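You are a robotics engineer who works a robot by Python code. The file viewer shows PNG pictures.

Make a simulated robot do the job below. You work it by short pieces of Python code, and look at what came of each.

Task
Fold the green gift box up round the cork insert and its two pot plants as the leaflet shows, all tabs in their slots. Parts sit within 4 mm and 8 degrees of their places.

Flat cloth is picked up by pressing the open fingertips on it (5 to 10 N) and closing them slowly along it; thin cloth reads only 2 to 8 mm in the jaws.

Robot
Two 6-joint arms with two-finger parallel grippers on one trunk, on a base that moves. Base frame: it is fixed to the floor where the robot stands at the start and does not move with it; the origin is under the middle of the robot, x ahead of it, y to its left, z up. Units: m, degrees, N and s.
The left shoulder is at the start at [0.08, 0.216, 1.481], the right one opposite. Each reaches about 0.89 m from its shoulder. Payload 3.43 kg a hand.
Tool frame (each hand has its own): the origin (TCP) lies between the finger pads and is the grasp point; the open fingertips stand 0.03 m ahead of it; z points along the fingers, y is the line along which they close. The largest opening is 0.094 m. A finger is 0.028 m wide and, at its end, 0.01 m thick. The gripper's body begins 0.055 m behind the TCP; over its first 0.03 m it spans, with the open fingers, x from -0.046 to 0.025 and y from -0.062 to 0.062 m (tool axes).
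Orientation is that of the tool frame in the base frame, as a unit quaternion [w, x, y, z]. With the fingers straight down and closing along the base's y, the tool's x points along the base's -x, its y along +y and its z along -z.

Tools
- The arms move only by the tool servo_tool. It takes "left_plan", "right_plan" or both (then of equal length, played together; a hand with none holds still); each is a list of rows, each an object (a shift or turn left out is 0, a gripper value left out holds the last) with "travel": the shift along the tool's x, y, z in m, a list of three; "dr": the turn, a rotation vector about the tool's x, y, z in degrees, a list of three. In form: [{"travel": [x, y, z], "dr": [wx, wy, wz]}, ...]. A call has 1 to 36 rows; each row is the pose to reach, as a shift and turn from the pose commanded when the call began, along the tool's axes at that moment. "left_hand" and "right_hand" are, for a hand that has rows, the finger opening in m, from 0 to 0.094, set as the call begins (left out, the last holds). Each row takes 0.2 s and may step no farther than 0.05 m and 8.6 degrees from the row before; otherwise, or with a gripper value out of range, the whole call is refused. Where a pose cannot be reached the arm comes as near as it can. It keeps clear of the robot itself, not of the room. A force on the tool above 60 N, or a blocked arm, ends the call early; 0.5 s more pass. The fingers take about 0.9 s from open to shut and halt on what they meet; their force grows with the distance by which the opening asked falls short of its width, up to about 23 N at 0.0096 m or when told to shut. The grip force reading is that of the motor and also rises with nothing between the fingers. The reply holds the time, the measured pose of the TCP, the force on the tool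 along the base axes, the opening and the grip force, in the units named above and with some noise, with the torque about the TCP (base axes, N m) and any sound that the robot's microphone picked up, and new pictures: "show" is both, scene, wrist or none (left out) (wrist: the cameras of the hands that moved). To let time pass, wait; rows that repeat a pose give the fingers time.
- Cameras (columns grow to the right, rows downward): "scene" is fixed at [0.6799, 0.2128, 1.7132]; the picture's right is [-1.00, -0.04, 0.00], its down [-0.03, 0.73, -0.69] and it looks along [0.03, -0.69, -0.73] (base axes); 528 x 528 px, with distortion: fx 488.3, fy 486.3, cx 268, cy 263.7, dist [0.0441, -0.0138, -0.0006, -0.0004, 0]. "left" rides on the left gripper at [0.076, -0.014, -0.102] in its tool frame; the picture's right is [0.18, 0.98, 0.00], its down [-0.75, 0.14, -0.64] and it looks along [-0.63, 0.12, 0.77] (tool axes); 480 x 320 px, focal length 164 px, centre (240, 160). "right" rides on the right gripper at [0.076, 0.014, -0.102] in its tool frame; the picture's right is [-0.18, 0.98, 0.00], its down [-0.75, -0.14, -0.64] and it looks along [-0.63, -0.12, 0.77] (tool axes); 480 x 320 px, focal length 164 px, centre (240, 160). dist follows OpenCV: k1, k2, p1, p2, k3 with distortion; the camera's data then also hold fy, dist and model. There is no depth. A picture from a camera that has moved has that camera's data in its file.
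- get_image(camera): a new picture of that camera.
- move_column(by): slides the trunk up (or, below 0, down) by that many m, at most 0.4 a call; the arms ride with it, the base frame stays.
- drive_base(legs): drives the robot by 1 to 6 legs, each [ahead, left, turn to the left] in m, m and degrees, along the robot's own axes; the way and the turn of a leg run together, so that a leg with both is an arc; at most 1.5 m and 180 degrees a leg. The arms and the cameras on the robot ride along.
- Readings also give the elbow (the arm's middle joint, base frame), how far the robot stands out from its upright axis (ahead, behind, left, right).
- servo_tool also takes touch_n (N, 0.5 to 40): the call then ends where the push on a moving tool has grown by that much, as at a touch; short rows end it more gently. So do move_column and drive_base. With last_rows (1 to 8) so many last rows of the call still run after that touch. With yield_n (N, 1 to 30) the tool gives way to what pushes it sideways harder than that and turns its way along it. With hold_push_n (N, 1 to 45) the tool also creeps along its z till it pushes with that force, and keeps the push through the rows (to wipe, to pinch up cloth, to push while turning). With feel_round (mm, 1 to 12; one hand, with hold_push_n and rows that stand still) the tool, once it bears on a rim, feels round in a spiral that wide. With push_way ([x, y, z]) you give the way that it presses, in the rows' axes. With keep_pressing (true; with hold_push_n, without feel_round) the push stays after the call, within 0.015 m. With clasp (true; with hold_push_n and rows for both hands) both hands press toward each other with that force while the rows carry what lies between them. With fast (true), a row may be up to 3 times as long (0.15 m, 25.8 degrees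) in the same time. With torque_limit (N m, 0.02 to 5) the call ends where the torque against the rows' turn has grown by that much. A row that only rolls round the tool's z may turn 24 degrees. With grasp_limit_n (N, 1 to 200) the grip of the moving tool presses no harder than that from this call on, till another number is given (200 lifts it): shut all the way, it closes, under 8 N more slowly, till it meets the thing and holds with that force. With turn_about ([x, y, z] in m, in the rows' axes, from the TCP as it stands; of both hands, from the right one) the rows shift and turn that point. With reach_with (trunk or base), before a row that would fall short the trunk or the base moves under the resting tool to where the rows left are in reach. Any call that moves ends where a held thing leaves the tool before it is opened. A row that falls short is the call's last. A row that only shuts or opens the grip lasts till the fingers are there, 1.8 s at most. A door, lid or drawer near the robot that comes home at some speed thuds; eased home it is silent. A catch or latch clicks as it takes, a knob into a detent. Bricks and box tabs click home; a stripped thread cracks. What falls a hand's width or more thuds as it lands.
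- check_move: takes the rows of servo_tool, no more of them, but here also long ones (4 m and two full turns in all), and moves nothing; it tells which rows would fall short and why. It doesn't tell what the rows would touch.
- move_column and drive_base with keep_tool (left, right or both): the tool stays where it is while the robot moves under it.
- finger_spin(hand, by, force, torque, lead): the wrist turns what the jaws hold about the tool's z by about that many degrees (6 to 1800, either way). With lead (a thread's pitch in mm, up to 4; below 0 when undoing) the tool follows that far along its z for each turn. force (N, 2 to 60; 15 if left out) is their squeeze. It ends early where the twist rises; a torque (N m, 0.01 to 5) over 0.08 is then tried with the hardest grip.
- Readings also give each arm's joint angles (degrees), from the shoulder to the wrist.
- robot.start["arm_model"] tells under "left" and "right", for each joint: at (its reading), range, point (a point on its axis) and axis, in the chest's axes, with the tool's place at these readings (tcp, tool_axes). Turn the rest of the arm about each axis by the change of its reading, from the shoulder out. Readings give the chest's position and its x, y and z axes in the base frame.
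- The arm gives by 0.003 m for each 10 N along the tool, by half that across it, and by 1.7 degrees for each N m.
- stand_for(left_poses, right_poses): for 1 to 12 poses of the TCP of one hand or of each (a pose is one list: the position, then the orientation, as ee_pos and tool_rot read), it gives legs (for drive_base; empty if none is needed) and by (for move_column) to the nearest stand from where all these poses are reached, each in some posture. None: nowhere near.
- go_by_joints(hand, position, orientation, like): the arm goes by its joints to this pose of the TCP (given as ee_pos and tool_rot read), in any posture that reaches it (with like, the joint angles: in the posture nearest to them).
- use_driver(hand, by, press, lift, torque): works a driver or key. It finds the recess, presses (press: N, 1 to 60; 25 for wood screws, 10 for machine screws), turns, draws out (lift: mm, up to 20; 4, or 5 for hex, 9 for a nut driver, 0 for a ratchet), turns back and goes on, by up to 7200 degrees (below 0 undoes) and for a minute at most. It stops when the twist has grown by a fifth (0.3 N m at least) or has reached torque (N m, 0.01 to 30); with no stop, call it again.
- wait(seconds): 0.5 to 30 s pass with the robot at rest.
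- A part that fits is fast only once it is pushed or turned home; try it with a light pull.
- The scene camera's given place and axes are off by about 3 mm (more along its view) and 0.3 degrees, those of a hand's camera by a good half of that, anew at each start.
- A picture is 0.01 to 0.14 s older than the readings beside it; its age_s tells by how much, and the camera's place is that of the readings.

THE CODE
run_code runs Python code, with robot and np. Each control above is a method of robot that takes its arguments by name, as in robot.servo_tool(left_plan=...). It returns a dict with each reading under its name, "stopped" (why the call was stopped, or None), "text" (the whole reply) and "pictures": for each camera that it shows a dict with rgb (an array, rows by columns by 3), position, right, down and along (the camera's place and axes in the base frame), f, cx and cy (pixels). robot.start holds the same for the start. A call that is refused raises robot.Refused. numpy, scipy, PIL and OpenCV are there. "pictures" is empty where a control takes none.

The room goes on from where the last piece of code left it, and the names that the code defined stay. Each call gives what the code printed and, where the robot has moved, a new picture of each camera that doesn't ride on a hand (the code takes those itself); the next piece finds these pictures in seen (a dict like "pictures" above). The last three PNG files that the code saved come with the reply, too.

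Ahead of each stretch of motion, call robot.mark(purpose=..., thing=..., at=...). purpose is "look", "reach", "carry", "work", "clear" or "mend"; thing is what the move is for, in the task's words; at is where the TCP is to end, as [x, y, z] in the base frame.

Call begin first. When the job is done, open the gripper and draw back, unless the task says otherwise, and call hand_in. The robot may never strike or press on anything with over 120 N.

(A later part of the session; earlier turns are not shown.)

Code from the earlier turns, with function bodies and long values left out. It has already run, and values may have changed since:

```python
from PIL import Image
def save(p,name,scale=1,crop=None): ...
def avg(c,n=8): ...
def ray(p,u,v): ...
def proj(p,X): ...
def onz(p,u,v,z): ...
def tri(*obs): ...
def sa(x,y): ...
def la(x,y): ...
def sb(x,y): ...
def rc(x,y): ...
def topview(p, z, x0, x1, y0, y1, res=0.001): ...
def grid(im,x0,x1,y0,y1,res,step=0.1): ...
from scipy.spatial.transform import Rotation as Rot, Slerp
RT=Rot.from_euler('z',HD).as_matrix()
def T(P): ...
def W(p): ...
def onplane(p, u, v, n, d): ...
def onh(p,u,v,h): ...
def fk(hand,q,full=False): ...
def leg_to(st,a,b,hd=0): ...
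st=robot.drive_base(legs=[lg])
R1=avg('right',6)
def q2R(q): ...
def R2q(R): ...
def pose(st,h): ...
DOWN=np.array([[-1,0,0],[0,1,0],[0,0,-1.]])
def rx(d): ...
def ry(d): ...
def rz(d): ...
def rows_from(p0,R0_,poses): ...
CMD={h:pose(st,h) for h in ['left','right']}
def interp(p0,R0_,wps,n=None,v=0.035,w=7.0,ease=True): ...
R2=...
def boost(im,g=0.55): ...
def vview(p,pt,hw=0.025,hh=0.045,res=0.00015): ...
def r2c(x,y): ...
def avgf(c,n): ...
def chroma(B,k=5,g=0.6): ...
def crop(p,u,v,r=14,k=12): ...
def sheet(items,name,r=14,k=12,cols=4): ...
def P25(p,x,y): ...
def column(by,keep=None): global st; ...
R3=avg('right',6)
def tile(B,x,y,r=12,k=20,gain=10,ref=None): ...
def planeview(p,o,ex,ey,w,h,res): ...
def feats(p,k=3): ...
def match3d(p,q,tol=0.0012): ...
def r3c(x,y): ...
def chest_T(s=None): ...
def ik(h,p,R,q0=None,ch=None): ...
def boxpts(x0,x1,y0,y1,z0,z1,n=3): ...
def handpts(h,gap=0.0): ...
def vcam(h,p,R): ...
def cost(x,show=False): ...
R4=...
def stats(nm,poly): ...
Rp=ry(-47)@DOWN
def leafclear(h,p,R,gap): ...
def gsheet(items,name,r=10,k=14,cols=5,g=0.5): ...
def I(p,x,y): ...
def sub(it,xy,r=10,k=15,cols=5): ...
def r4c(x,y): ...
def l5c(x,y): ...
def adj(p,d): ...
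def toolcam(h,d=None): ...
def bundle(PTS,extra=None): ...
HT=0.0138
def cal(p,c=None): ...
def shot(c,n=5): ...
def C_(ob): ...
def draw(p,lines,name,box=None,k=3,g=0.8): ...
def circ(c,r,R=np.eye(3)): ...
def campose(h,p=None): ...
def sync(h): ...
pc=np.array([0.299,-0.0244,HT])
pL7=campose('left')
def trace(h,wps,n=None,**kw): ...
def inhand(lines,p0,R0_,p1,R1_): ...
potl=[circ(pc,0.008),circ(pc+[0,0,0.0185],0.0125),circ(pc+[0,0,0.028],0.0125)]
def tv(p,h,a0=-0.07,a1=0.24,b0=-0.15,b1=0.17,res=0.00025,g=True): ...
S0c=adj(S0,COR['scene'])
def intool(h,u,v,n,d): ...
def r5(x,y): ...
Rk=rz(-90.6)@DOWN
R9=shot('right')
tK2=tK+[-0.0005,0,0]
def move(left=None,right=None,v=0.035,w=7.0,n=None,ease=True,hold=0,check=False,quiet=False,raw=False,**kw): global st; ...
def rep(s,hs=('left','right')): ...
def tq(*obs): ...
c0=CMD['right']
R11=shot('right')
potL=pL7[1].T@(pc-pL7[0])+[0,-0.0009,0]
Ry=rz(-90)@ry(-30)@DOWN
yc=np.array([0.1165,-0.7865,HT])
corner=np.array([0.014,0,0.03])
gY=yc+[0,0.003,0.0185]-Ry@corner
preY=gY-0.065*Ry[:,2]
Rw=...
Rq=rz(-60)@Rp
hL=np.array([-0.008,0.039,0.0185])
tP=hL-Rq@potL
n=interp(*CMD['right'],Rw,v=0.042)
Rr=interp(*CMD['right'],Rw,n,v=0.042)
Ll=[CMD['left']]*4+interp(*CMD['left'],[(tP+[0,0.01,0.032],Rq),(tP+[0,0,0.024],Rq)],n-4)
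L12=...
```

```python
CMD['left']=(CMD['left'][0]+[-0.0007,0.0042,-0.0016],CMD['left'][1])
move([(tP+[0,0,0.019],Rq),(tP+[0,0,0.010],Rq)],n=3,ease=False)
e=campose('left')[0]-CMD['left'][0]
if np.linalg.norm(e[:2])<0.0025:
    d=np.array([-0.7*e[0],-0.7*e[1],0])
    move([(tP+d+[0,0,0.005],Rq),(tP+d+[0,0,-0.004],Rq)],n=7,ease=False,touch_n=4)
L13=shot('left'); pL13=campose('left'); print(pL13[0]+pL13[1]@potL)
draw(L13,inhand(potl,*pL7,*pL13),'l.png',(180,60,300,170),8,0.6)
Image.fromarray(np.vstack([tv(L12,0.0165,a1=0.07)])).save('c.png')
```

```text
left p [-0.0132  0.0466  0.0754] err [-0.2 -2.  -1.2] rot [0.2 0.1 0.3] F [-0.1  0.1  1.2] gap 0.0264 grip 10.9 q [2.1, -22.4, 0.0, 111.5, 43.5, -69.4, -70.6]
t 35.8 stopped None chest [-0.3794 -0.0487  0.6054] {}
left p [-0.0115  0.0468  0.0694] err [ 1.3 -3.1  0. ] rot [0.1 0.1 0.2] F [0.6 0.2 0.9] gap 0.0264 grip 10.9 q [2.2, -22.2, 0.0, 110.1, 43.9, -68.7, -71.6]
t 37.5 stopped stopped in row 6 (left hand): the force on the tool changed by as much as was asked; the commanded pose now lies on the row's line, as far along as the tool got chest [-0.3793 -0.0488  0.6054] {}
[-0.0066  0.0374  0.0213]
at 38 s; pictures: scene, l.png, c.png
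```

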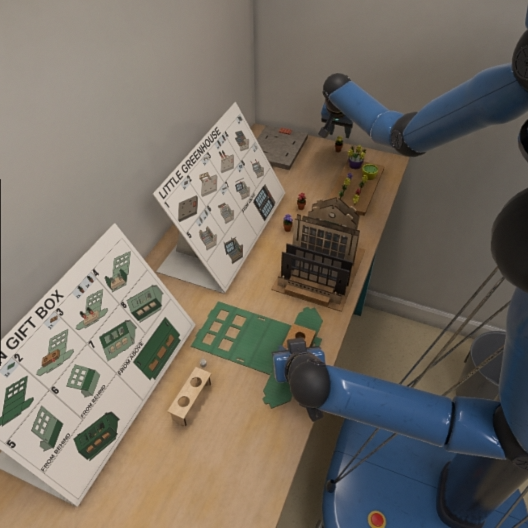

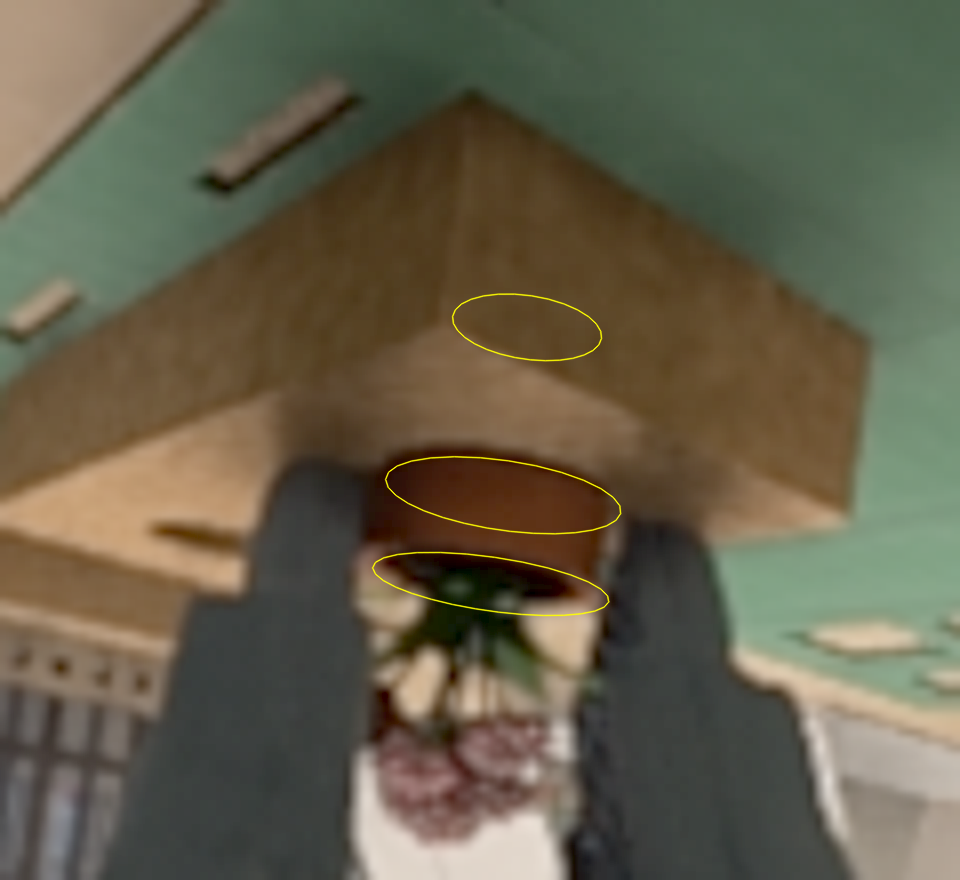

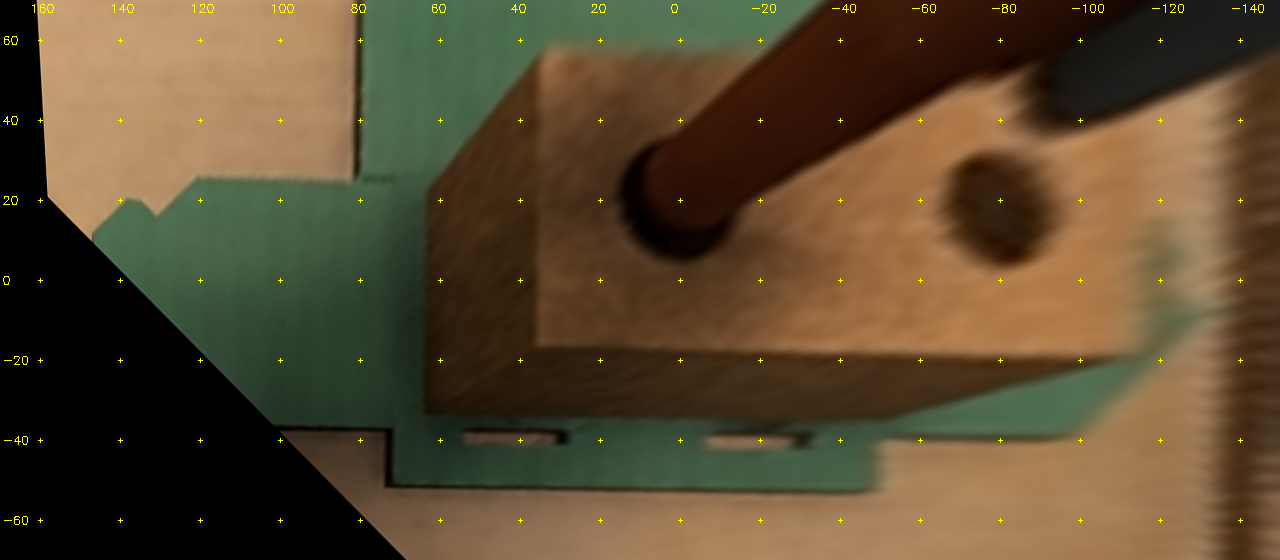

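```python
S13=shot('scene',8)
a=tv(S0c,0.0165,a0=0.0,a1=0.24,b0=-0.08,b1=0.1,res=0.00025); b=tv(S13,0.0165,a0=0.0,a1=0.24,b0=-0.08,b1=0.1,res=0.00025)
Image.fromarray(np.hstack([a,b])).save('a.png')
Image.fromarray(np.vstack([np.hstack([tv(P_,0.0175,a0=-0.06,a1=0.04,b0=-0.06,b1=0.1,res=0.0002) for P_ in row]) for row in ([R9,R11],[L12,L13])])).save('c.png')
```

```text
at 38 s; pictures: a.png, c.png
```

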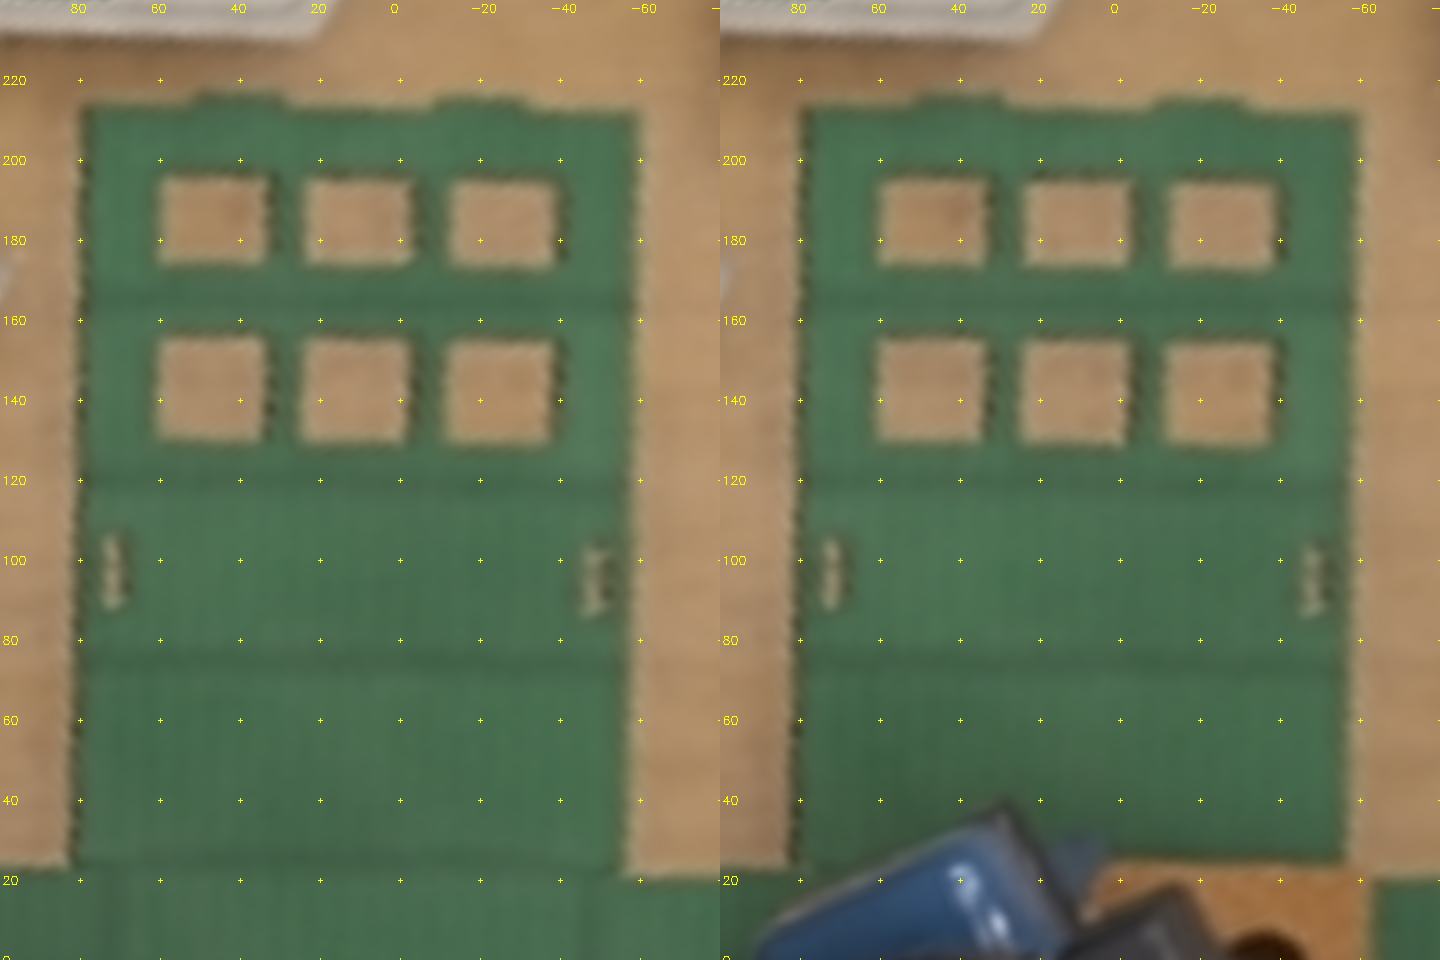

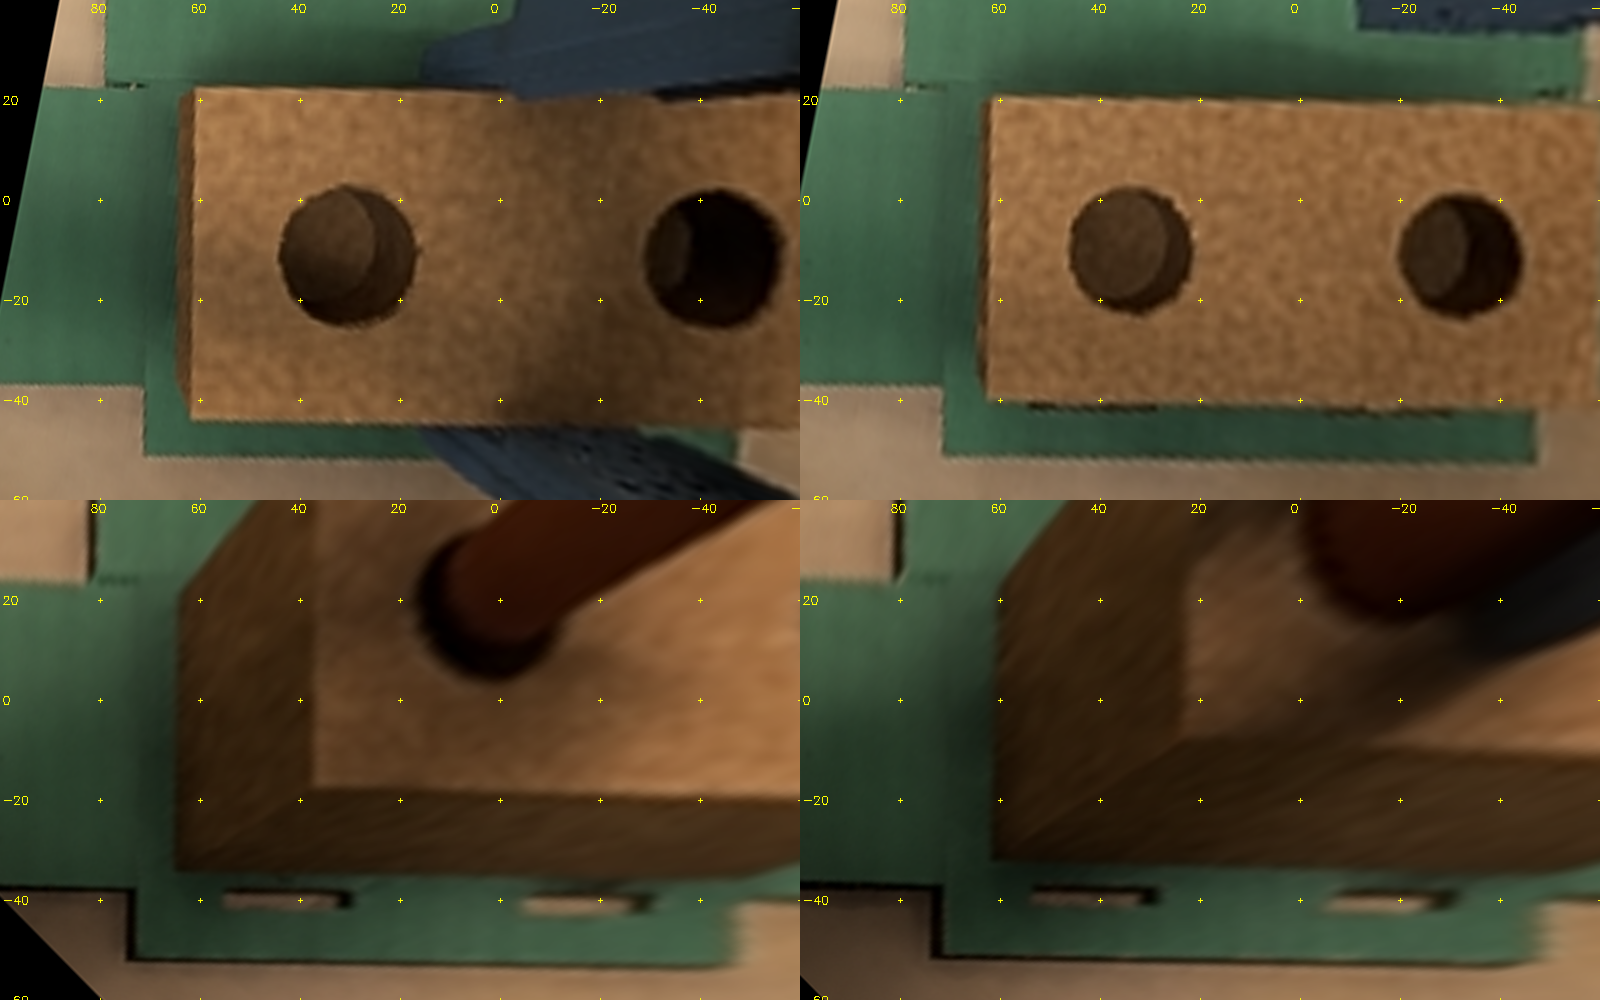

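```python
p=CMD['left'][0]
robot.mark(purpose='carry',thing='pink pot plant and cork insert',at=W(p+[-0.0015,0.006,0]).tolist())
move([(p+[-0.0015,0.0055,0.0003],Rq)],n=3,ease=False,hold=2)
L14=shot('left'); pL14=campose('left'); print(pL14[0]+pL14[1]@potL)
draw(L14,inhand(potl,*pL7,*pL14),'l.png',(180,60,300,170),8,0.6)
Image.fromarray(np.hstack([tv(P_,0.0175,a0=-0.06,a1=0.04,b0=-0.06,b1=0.1,res=0.0002) for P_ in (L13,L14)])).save('c.png')
```

```text
left p [-0.0148  0.0533  0.0705] err [-0.5 -2.1  0.8] rot [0.1 0.2 0.2] Fm [-0.2 -0.4 -0.1] gap 0.0264 grip 10.9 q [3.7, -22.4, 0.0, 110.6, 44.2, -69.9, -72.6]
t 39.1 stopped None chest [-0.3794 -0.0487  0.6054] {}
[-0.01    0.0439  0.0224]
at 39 s; pictures: scene, l.png, c.png
```

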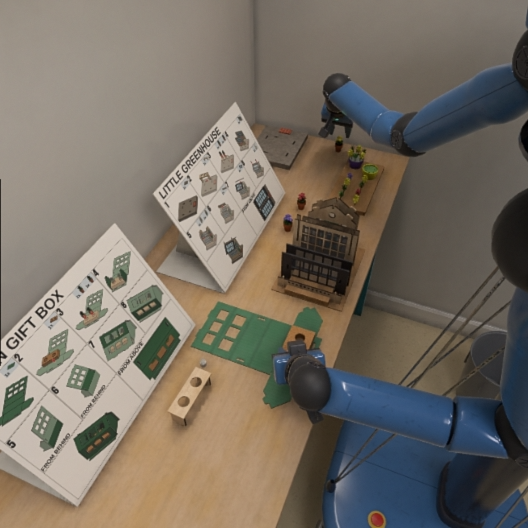

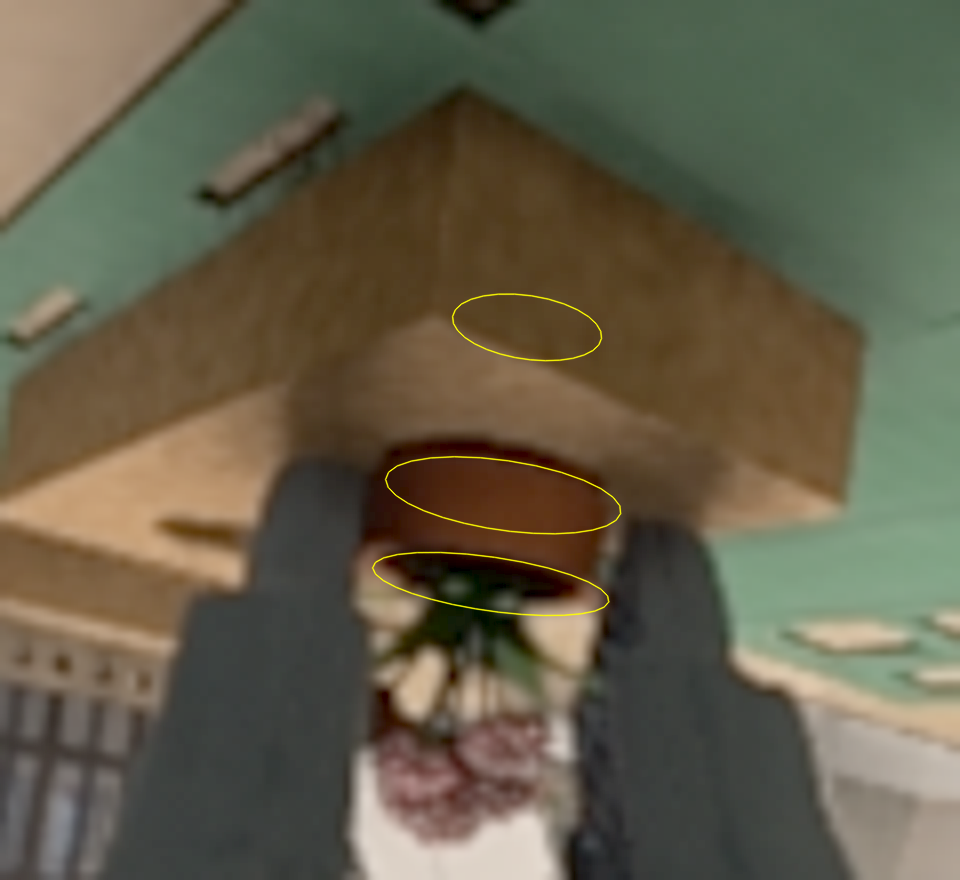

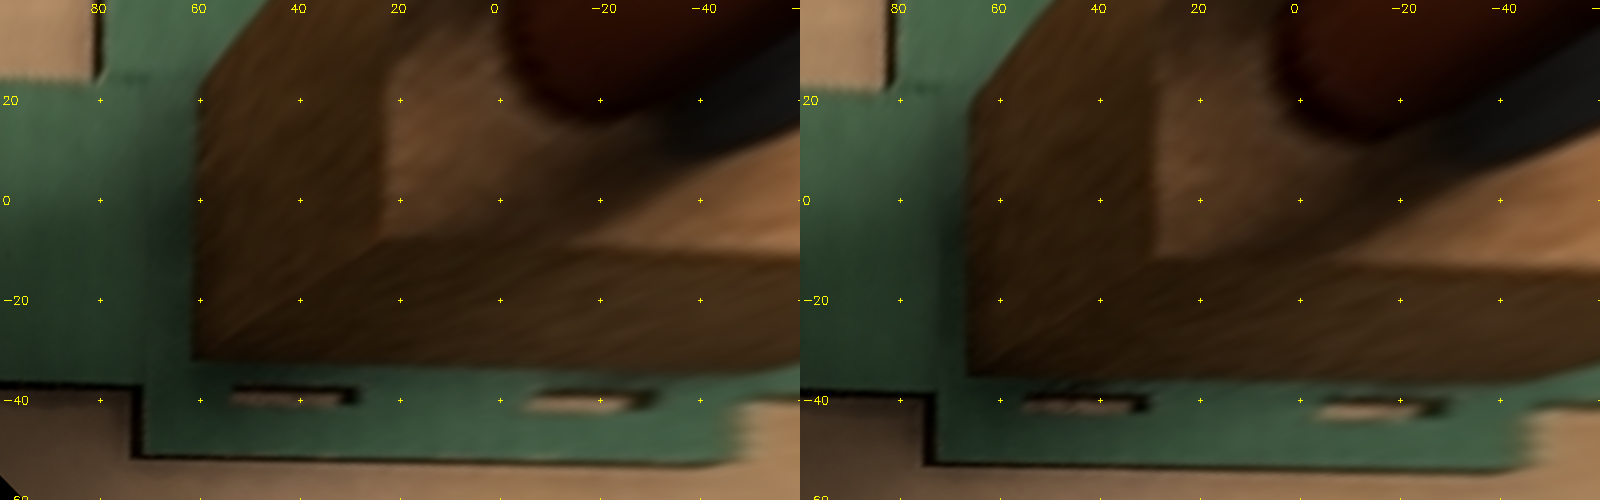

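```python
c0=CMD['left']
def tipcorner(R,pt,c=corner): return np.array(pt)-R@c
for yaw,tilt in [(-35,55),(-45,55),(-35,50),(-20,55)]:
    Rh=rz(yaw)@ry(-tilt)@DOWN; ph=tipcorner(Rh,[-0.030,0.010,0.0375]); q,e,pts=ik('left',ph,Rh); print(yaw,tilt,ph,np.round(q),e,pts[3])
    move([(ph+[0,0,0.03],Rh),(ph,Rh)],check=True)
up=c0[0]-0.055*Rq[:,2]+[0,0.02,0.05]
robot.mark(purpose='clear',thing='pink pot plant',at=W(up).tolist())
c1=(c0[0]+[0.0003,-0.001,-0.0005],Rq)
move([c1,c1,c1]+interp(*c1,[(c0[0]-0.03*Rq[:,2]+[0,0,0.008],Rq),(up,Rq)],5),raw=True,left_hand=0.042)
L15=shot('left'); draw(L15,[],'l.png',(140,0,340,150),6,0.7);
```

```text
-35 55 [-0.0436  0.0195  0.0662] [-23. -34.   0. 112.  23. -25. -27.] 5.254506010499263e-13 [-0.4594  0.236   0.2853]
6 every row is in reach
-45 55 [-0.0417  0.0217  0.0662] [-11. -32.   0. 112.  47. -39. -60.] 1.668784806228077e-11 [-0.46    0.1978  0.2797]
5 every row is in reach
-35 50 [-0.0415  0.018   0.0675] [-25. -33.   0. 115.  15. -33. -19.] 1.7840571955761872e-12 [-0.4514  0.236   0.2814]
6 every row is in reach
-20 55 [-0.0455  0.0157  0.0662] [-44. -33.   0. 112. -39. -32.  49.] 7.690267705147741e-14 [-0.4212  0.2851  0.2829]
8 every row is in reach
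left p [-0.0354  0.1079  0.157 ] err [-1.  -2.3 -0.2] rot [0.2 0.1 0.2] F [ 0.1  0.1 -0.6] gap 0.0424 grip 0.0 q [19.7, -24.1, 0.0, 127.4, 45.9, -91.8, -73.2]
t 41.2 stopped None chest [-0.3795 -0.0488  0.6054] {}
at 41 s; pictures: scene, l.png
```

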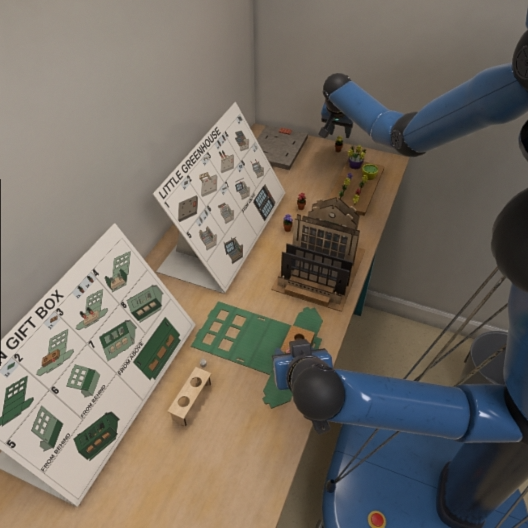

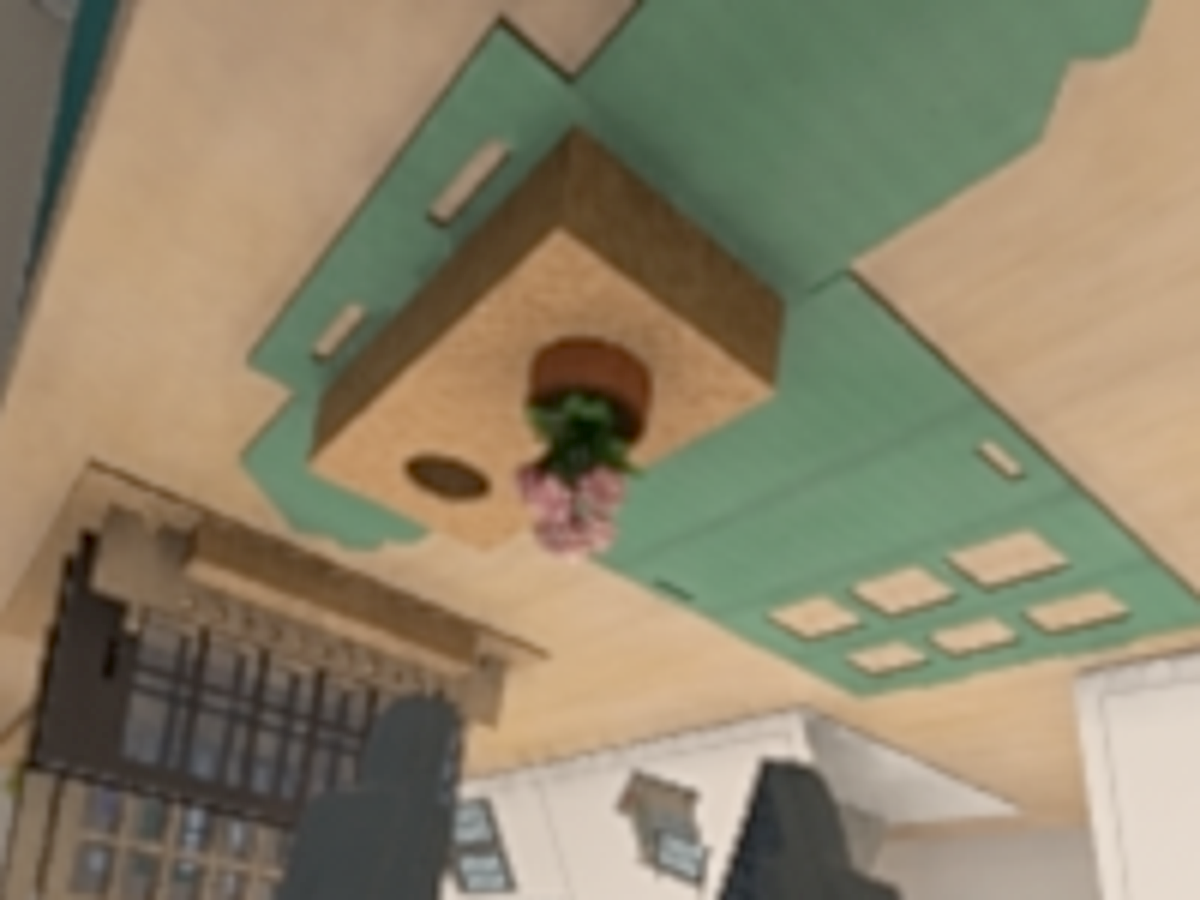

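```python
yc=np.array([0.1173,-0.7855,HT]); gY=yc+[0,0.003,0.0190]-Ry@corner
robot.mark(purpose='reach',thing='yellow pot plant',at=W(gY).tolist())
column(-0.03)
e=campose('right')[0]-CMD['right'][0]; e=(e+np.array([-0.0032,-0.0008,0.0004]))/2
CMD['right']=(CMD['right'][0]+e,CMD['right'][1])
if move(right=[(gY,Ry)],v=0.015,check=True):
    move(right=[(gY,Ry)],v=0.015)
R16=shot('right')
poty=[circ(yc,0.008),circ(yc+[0,0,0.0185],0.0125),circ(yc+[0,0,0.028],0.0125)]
draw(R16,poty,'r.png',(180,60,300,180),8,0.6);
```

```text
left p [-0.0354  0.1076  0.1278] err [-1.  -2.6  0.6] rot [0.2 0.1 0.3] F [ 0.3 -0.2  0.3] gap 0.0424 grip 0.1 q [19.6, -24.1, 0.0, 127.4, 45.9, -91.7, -73.2]
right p [ 0.1152 -0.7478  0.0928] err [-1.3  0.4  1.2] rot [-0.1 -0.1  0.1] F [ 0.3 -0.2  1.3] gap 0.0418 grip 0.0 q [42.9, 36.2, 0.0, 54.0, -23.0, -70.2, 51.4]
t 42.2 stopped None chest [-0.3793 -0.0494  0.5767] {}
4 every row is in reach
right p [ 0.115  -0.7796  0.066 ] err [-2.3  0.1  0.2] rot [-0.  -0.   0.1] F [-0.1 -0.4  0. ] gap 0.0418 grip 0.1 q [45.0, 44.9, 0.0, 32.8, -24.8, -58.0, 54.8]
t 43.4 stopped None chest [-0.379  -0.0496  0.5767] {}
at 43 s; pictures: scene, r.png
```

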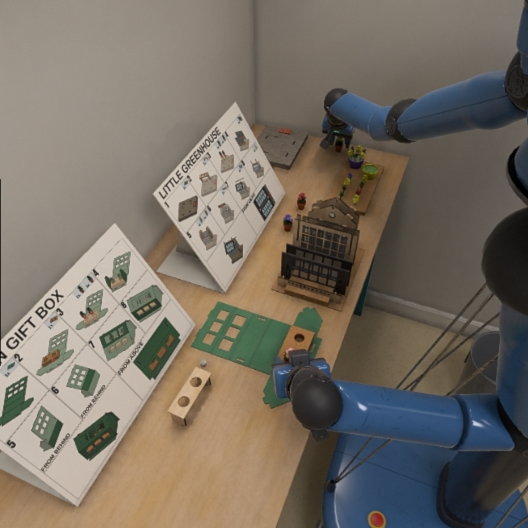

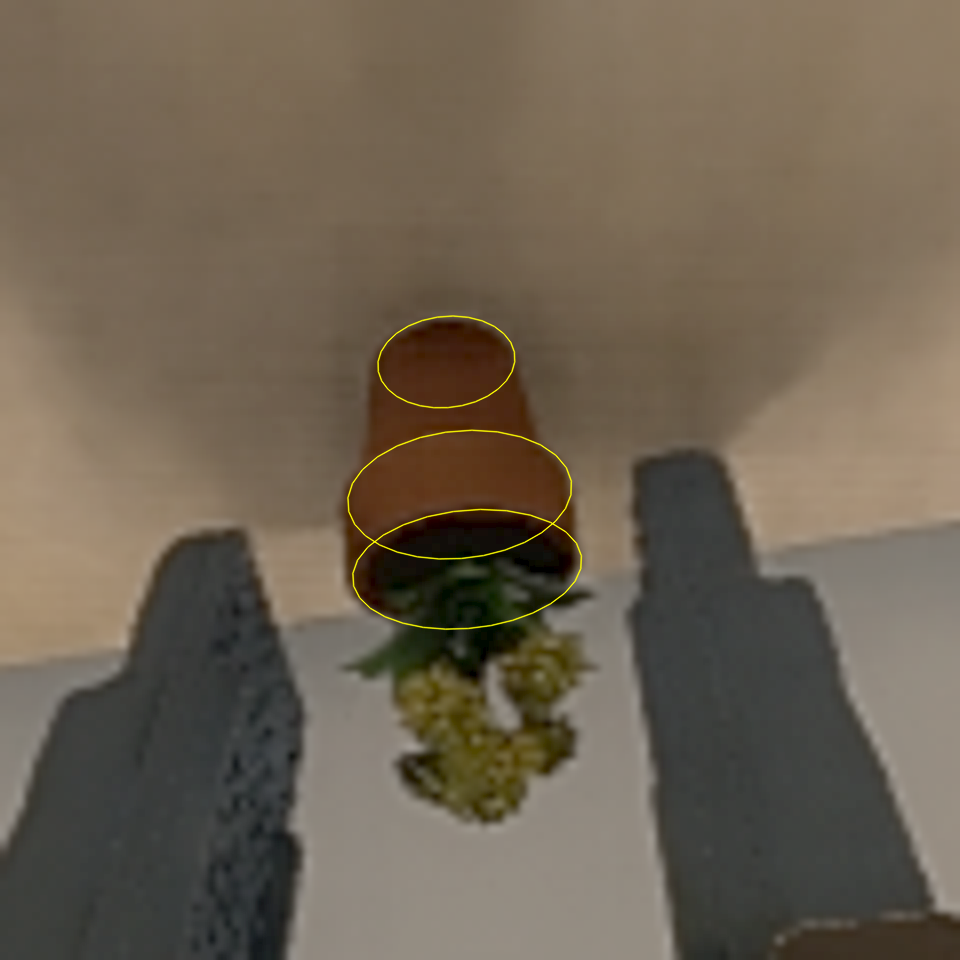

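```python
CMD['right']=(CMD['right'][0]+[-0.0019,0,0],CMD['right'][1])
CMD['left']=(CMD['left'][0]+[-0.0007,-0.0023,0.0002],CMD['left'][1])
move(right=[(gY,Ry)],n=1,hold=3,right_hand=0.0,grasp_limit_n=7.5)
R17=shot('right'); pR17=campose('right')
draw(R17,poty,'r.png',(180,60,300,180),8,0.6)
potR=pR17[1].T@(yc-pR17[0]); print(potR)
Ry0=ry(-30)@DOWN
hR=onh(L15,140+448/6-.5,476/6-.5,0.0377); print(hR)
tY=np.array([hR[0],hR[1],0.0205])-Ry0@potR
Rw=[(gY+[0,0.005,0.025],Ry),(gY+[0,0.06,0.105],Ry),([0.12,-0.52,0.24],rz(-50)@Ry0),([0.11,-0.33,0.265],rz(-15)@Ry0),([0.05,-0.12,0.20],Ry0),(tY+[0,0,0.05],Ry0),(tY+[0,0,0.024],Ry0)]
trace('right',Rw,v=0.04); move(right=Rw,v=0.04,check=True)
```

```text
right p [ 0.1172 -0.7793  0.0664] err [-0.1  0.3  0.6] rot [-0.2  0.   0. ] Fm [ 0.1 -0.   0.4] gap 0.0265 grip 6.3 q [44.9, 45.3, 0.0, 32.2, -25.0, -57.8, 55.0]
t 45.1 stopped None chest [-0.3789 -0.0494  0.5767] {}
[0.0211 0.0001 0.0486]
[-0.0105 -0.0133  0.0377]
[ 0.117 -0.776  0.085] [ 45.  42.   0.  41. -23. -64.  52.] e0.0 elb [-0.105 -0.455  0.334] wr [ 0.117 -0.673  0.263]
[ 0.117 -0.755  0.119] [ 43.  37.   0.  56. -22. -74.  49.] e0.0 elb [-0.116 -0.435  0.312] wr [ 0.117 -0.653  0.296]
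[ 0.117 -0.733  0.152] [ 41.  34.   0.  68. -22. -82.  48.] e0.0 elb [-0.122 -0.42   0.299] wr [ 0.117 -0.63   0.329]
[ 0.117 -0.705  0.176] [ 40.  31.   0.  77. -22. -88.  45.] e0.0 elb [-0.129 -0.404  0.286] wr [ 0.112 -0.603  0.353]
[ 0.118 -0.671  0.188] [ 37.  27.   0.  87. -20. -91.  38.] e0.0 elb [-0.142 -0.384  0.271] wr [ 0.1   -0.57   0.365]
[ 0.118 -0.636  0.2  ] [ 35.  23.   0.  95. -18. -94.  33.] e0.0 elb [-0.154 -0.367  0.259] wr [ 0.089 -0.538  0.377]
[ 0.119 -0.601  0.212] [ 33.  20.   0. 102. -16. -97.  28.] e0.0 elb [-0.164 -0.352  0.25 ] wr [ 0.078 -0.508  0.389]
[ 0.119 -0.567  0.224] [ 30.  18.   0. 109. -14. -99.  23.] e0.0 elb [-0.173 -0.338  0.243] wr [ 0.067 -0.479  0.401]
[ 0.12  -0.532  0.236] [  28.   16.    0.  114.  -12. -102.   19.] e0.0 elb [-0.18  -0.327  0.238] wr [ 0.057 -0.451  0.413]
[ 0.119 -0.495  0.243] [  25.   14.    0.  119.  -11. -104.   16.] e0.0 elb [-0.189 -0.315  0.233] wr [ 0.047 -0.422  0.421]
[ 0.117 -0.458  0.248] [  21.   11.    0.  123.   -9. -106.   13.] e0.0 elb [-0.199 -0.303  0.229] wr [ 0.036 -0.394  0.426]
[ 0.115 -0.42   0.253] [  17.   10.    0.  127.   -7. -107.   10.] e0.0 elb [-0.207 -0.293  0.226] wr [ 0.027 -0.366  0.431]
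[ 0.113 -0.382  0.258] [  13.    8.    0.  130.   -6. -109.    8.] e0.0 elb [-0.213 -0.285  0.223] wr [ 0.02  -0.34   0.436]
[ 0.111 -0.345  0.263] [   9.    7.    0.  133.   -5. -110.    6.] e0.0 elb [-0.217 -0.278  0.222] wr [ 0.013 -0.314  0.441]
[ 0.104 -0.308  0.258] [   4.    5.    0.  134.   -5. -110.    7.] e0.0 elb [-0.231 -0.269  0.219] wr [ 0.004 -0.284  0.436]
[ 0.093 -0.271  0.247] [  -2.    2.    0.  135.   -7. -108.    9.] e0.0 elb [-0.25  -0.263  0.216] wr [-0.008 -0.252  0.424]
[ 0.083 -0.235  0.235] [  -9.   -1.    0.  136.   -9. -106.   13.] e0.0 elb [-0.266 -0.26   0.214] wr [-0.019 -0.22   0.413]
[ 0.072 -0.198  0.224] [ -16.   -2.    0.  135.  -11. -104.   16.] e0.0 elb [-0.278 -0.259  0.213] wr [-0.03  -0.188  0.402]
[ 0.062 -0.161  0.213] [ -23.   -4.    0.  134.  -13. -103.   20.] e0.0 elb [-0.286 -0.259  0.213] wr [-0.041 -0.156  0.39 ]
[ 0.051 -0.125  0.202] [ -29.   -4.    0.  132.  -15. -101.   24.] e0.0 elb [-0.289 -0.259  0.213] wr [-0.051 -0.124  0.379]
[ 0.034 -0.095  0.182] [-36.  -5.   0. 129. -17. -99.  30.] e0.0 elb [-0.297 -0.263  0.213] wr [-0.068 -0.095  0.36 ]
[ 0.017 -0.066  0.161] [-43.  -6.   0. 126. -20. -97.  37.] e0.0 elb [-0.301 -0.267  0.213] wr [-0.086 -0.066  0.339]
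[-0.001 -0.038  0.141] [-49.  -6.   0. 122. -22. -95.  43.] e0.0 elb [-0.3   -0.267  0.213] wr [-0.104 -0.038  0.318]
[-0.016 -0.013  0.117] [-54.  -6.   0. 117. -24. -93.  49.] e0.0 elb [-0.299 -0.265  0.213] wr [-0.119 -0.013  0.295]
[-0.016 -0.013  0.097] [-54.  -7.   0. 114. -24. -89.  51.] e0.0 elb [-0.301 -0.269  0.213] wr [-0.119 -0.013  0.275]
25 every row is in reach
at 45 s; pictures: scene, r.png
```

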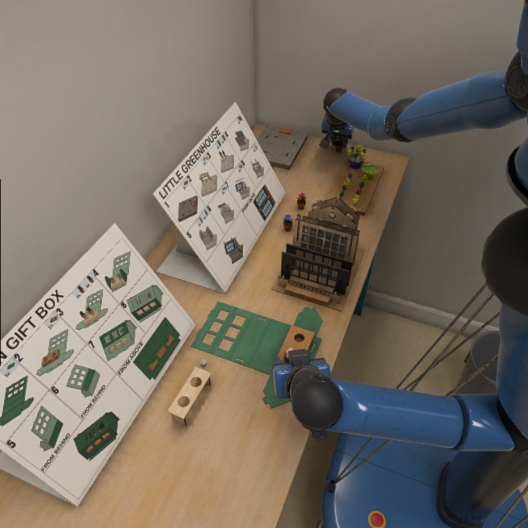

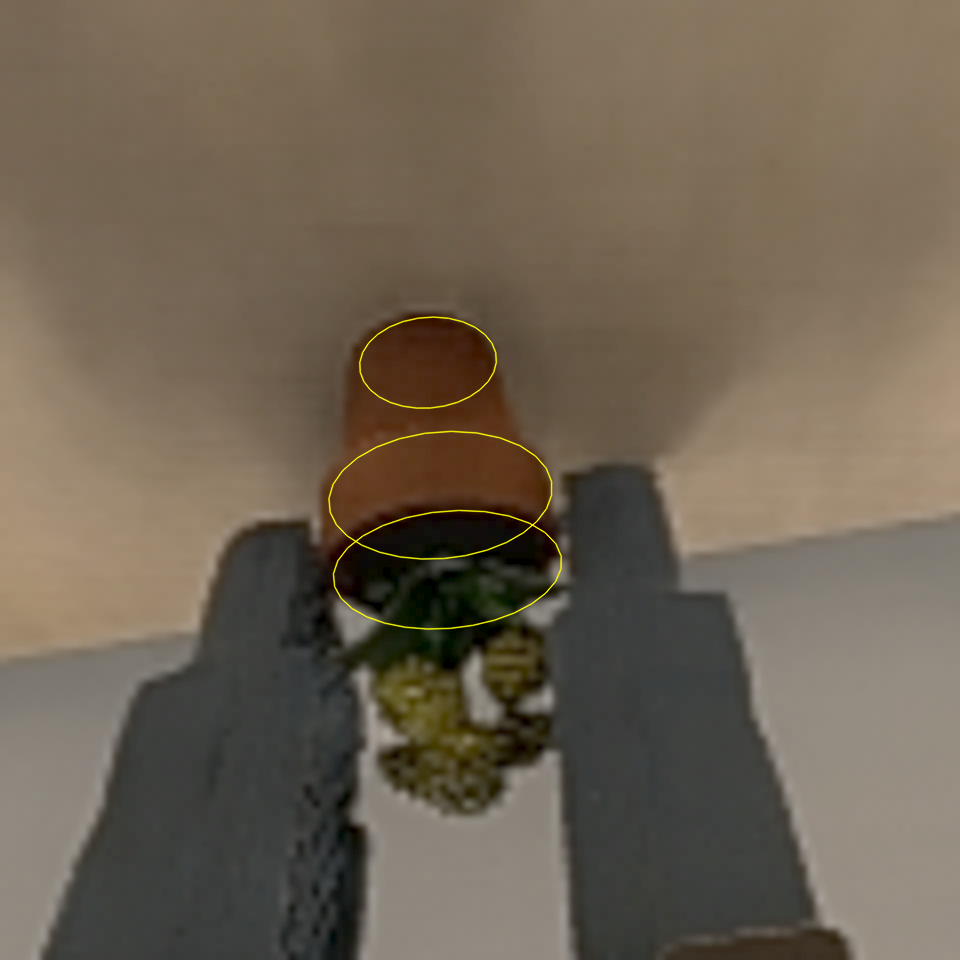

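```python
potR=potR+[0.0006,-0.0005,0]
tY=np.array([-0.009,-0.018,0.0205])-Ry0@potR
Rw=Rw[:-2]+[(tY+[0,0,0.05],Ry0),(tY+[0,0,0.028],Ry0)]
robot.mark(purpose='carry',thing='yellow pot plant',at=W(tY).tolist())
move(right=Rw,v=0.04,grasp_limit_n=12)
R18=shot('right'); L18=shot('left'); pR18=campose('right'); print(pR18[0]+pR18[1]@potR)
draw(R18,inhand(poty,*pR17,*pR18)+[circ([-0.009,-0.018,0.037],0.0115)],'r.png',(140,20,380,180),5,0.7)
Image.fromarray(np.vstack([np.hstack([tv(P_,h_,a0=-0.06,a1=0.04,b0=-0.07,b1=0.09,res=0.0002) for h_ in (0.0165,0.037)]) for P_ in (R18,L18)])).save('c.png')
```

```text
right p [-0.017  -0.0165  0.1002] err [-2.5  1.1 -1.3] rot [-0.1 -0.2 -0. ] F [0.1 0.6 0. ] gap 0.0264 grip 10.8 q [-54.0, -6.8, 0.0, 115.1, -24.2, -89.6, 50.2]
t 50.5 stopped None chest [-0.3788 -0.0498  0.5759] {}
[-0.0113 -0.017   0.0473]
at 50 s; pictures: scene, r.png, c.png
```

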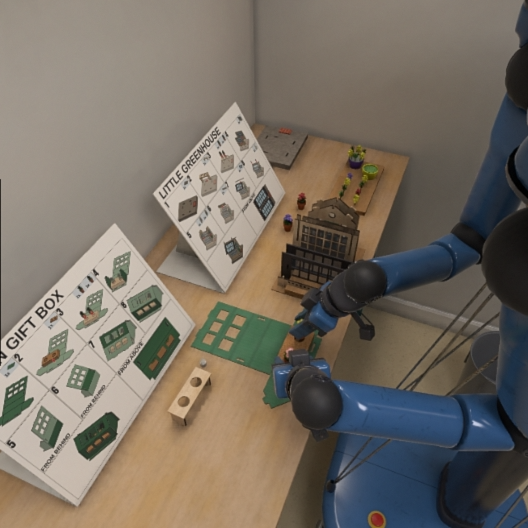

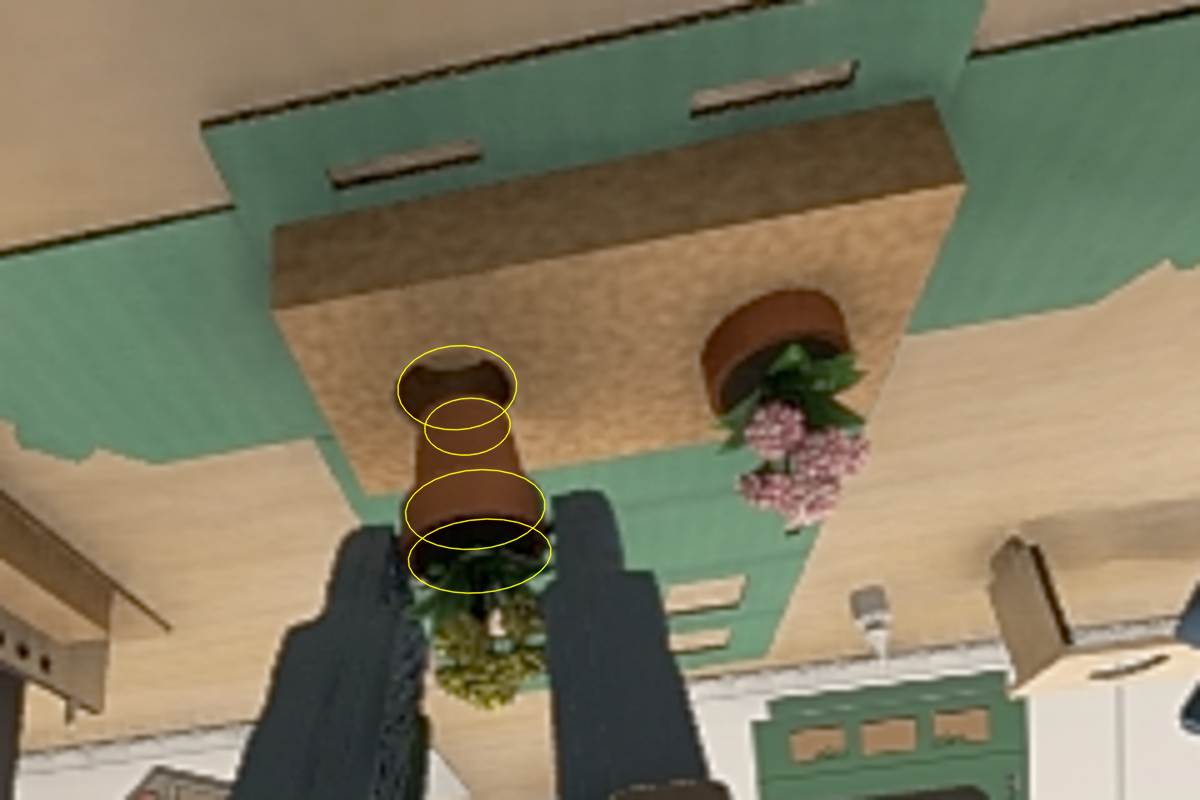

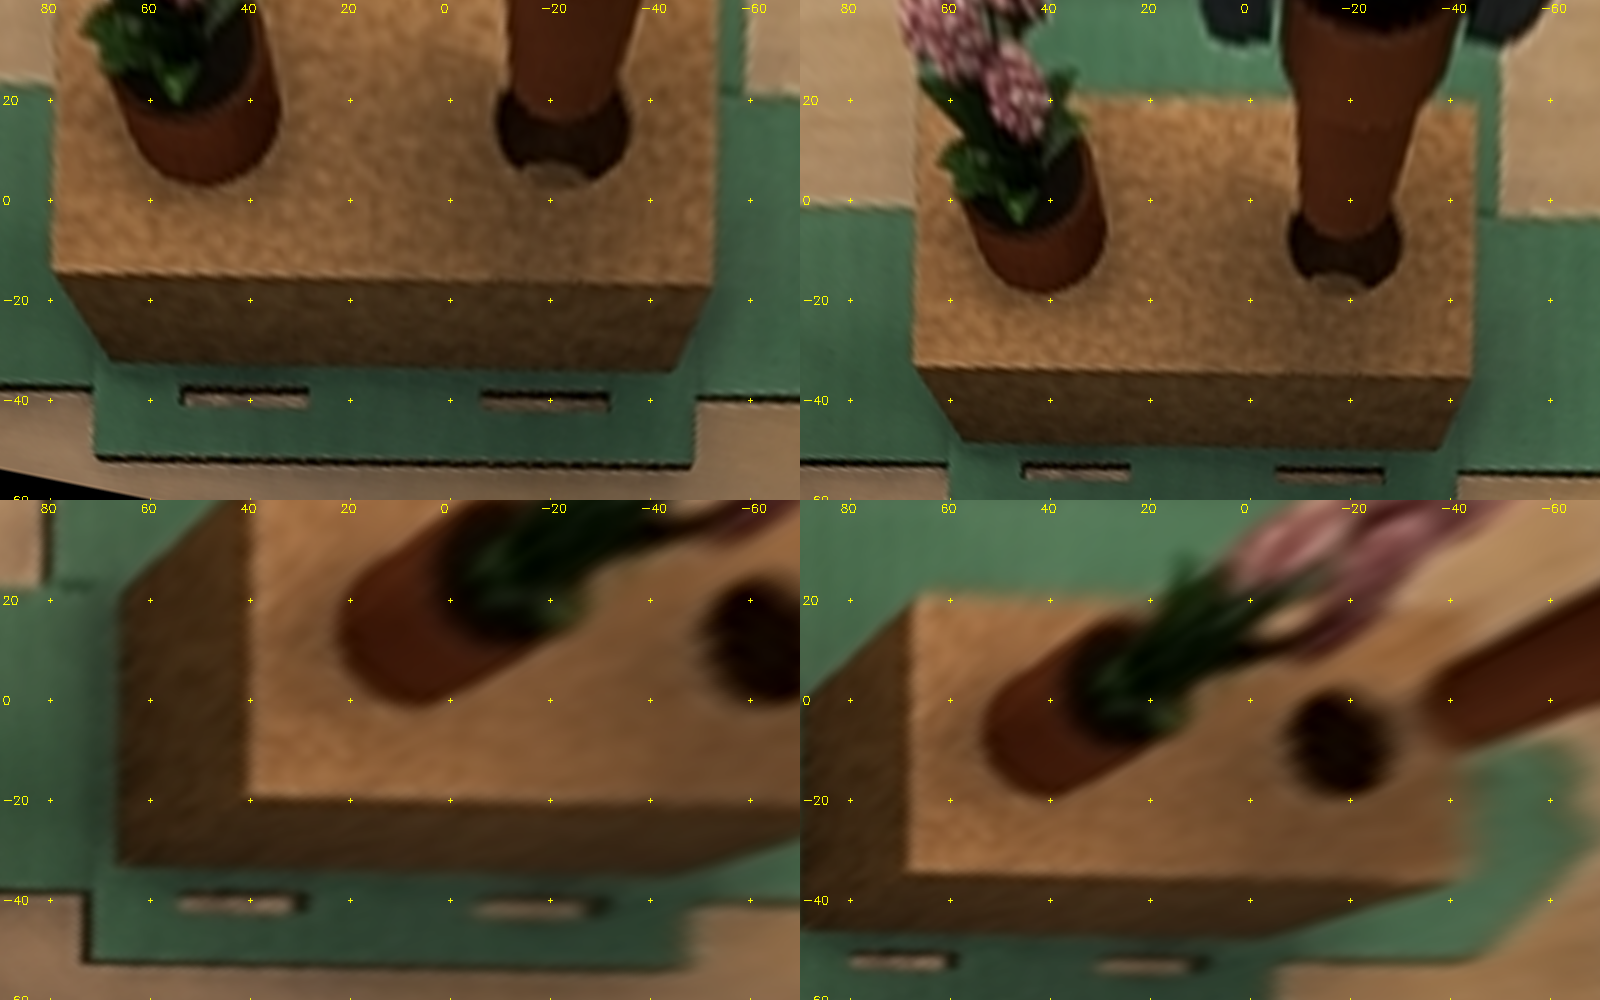

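```python
CMD['right']=(CMD['right'][0]+[-0.0023,0.0011,-0.001],CMD['right'][1])
tY=np.array([-0.0085,-0.0186,0.0205])-Ry0@potR
move(right=[(tY+[0,0,0.020],Ry0),(tY+[0,0,0.010],Ry0)],n=3,ease=False)
e=campose('right')[0]-CMD['right'][0]
if np.linalg.norm(e[:2])<0.0025:
    d=np.array([-0.4*e[0],-0.4*e[1],0])
    move(right=[(tY+d+[0,0,0.005],Ry0),(tY+d+[0,0,-0.004],Ry0)],n=7,ease=False,touch_n=4)
R19=shot('right'); L19=shot('left'); pR19=campose('right'); print(pR19[0]+pR19[1]@potR)
draw(R19,inhand(poty,*pR17,*pR19),'r.png',(140,20,380,180),5,0.7)
Image.fromarray(np.vstack([np.hstack([tv(P_,h_,a0=-0.06,a1=0.04,b0=-0.07,b1=0.09,res=0.0002) for h_ in (0.0165,0.038)]) for P_ in (R19,)])).save('c.png')
```

```text
right p [-0.0121 -0.0192  0.0852] err [ 1.9 -1.   1.8] rot [-0.3 -0.2  0.1] F [ 0.3 -0.2 -0.5] gap 0.0264 grip 10.7 q [-53.0, -7.2, 0.0, 112.6, -23.9, -86.6, 50.5]
t 51.5 stopped None chest [-0.3789 -0.0493  0.5759] {}
right p [-0.0117 -0.0187  0.0721] err [ 3.1 -0.9  0. ] rot [-0.2 -0.2 -0. ] F [ 0.  -0.3  0.4] gap 0.0264 grip 10.8 q [-53.0, -7.4, 0.0, 110.6, -24.0, -84.5, 51.4]
t 53.5 stopped stopped in row 7 (right hand): the force on the tool changed by as much as was asked; the commanded pose now lies on the row's line, as far along as the tool got chest [-0.379  -0.0493  0.5759] {}
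[-0.006  -0.0194  0.0192]
at 53 s; pictures: scene, r.png, c.png
```

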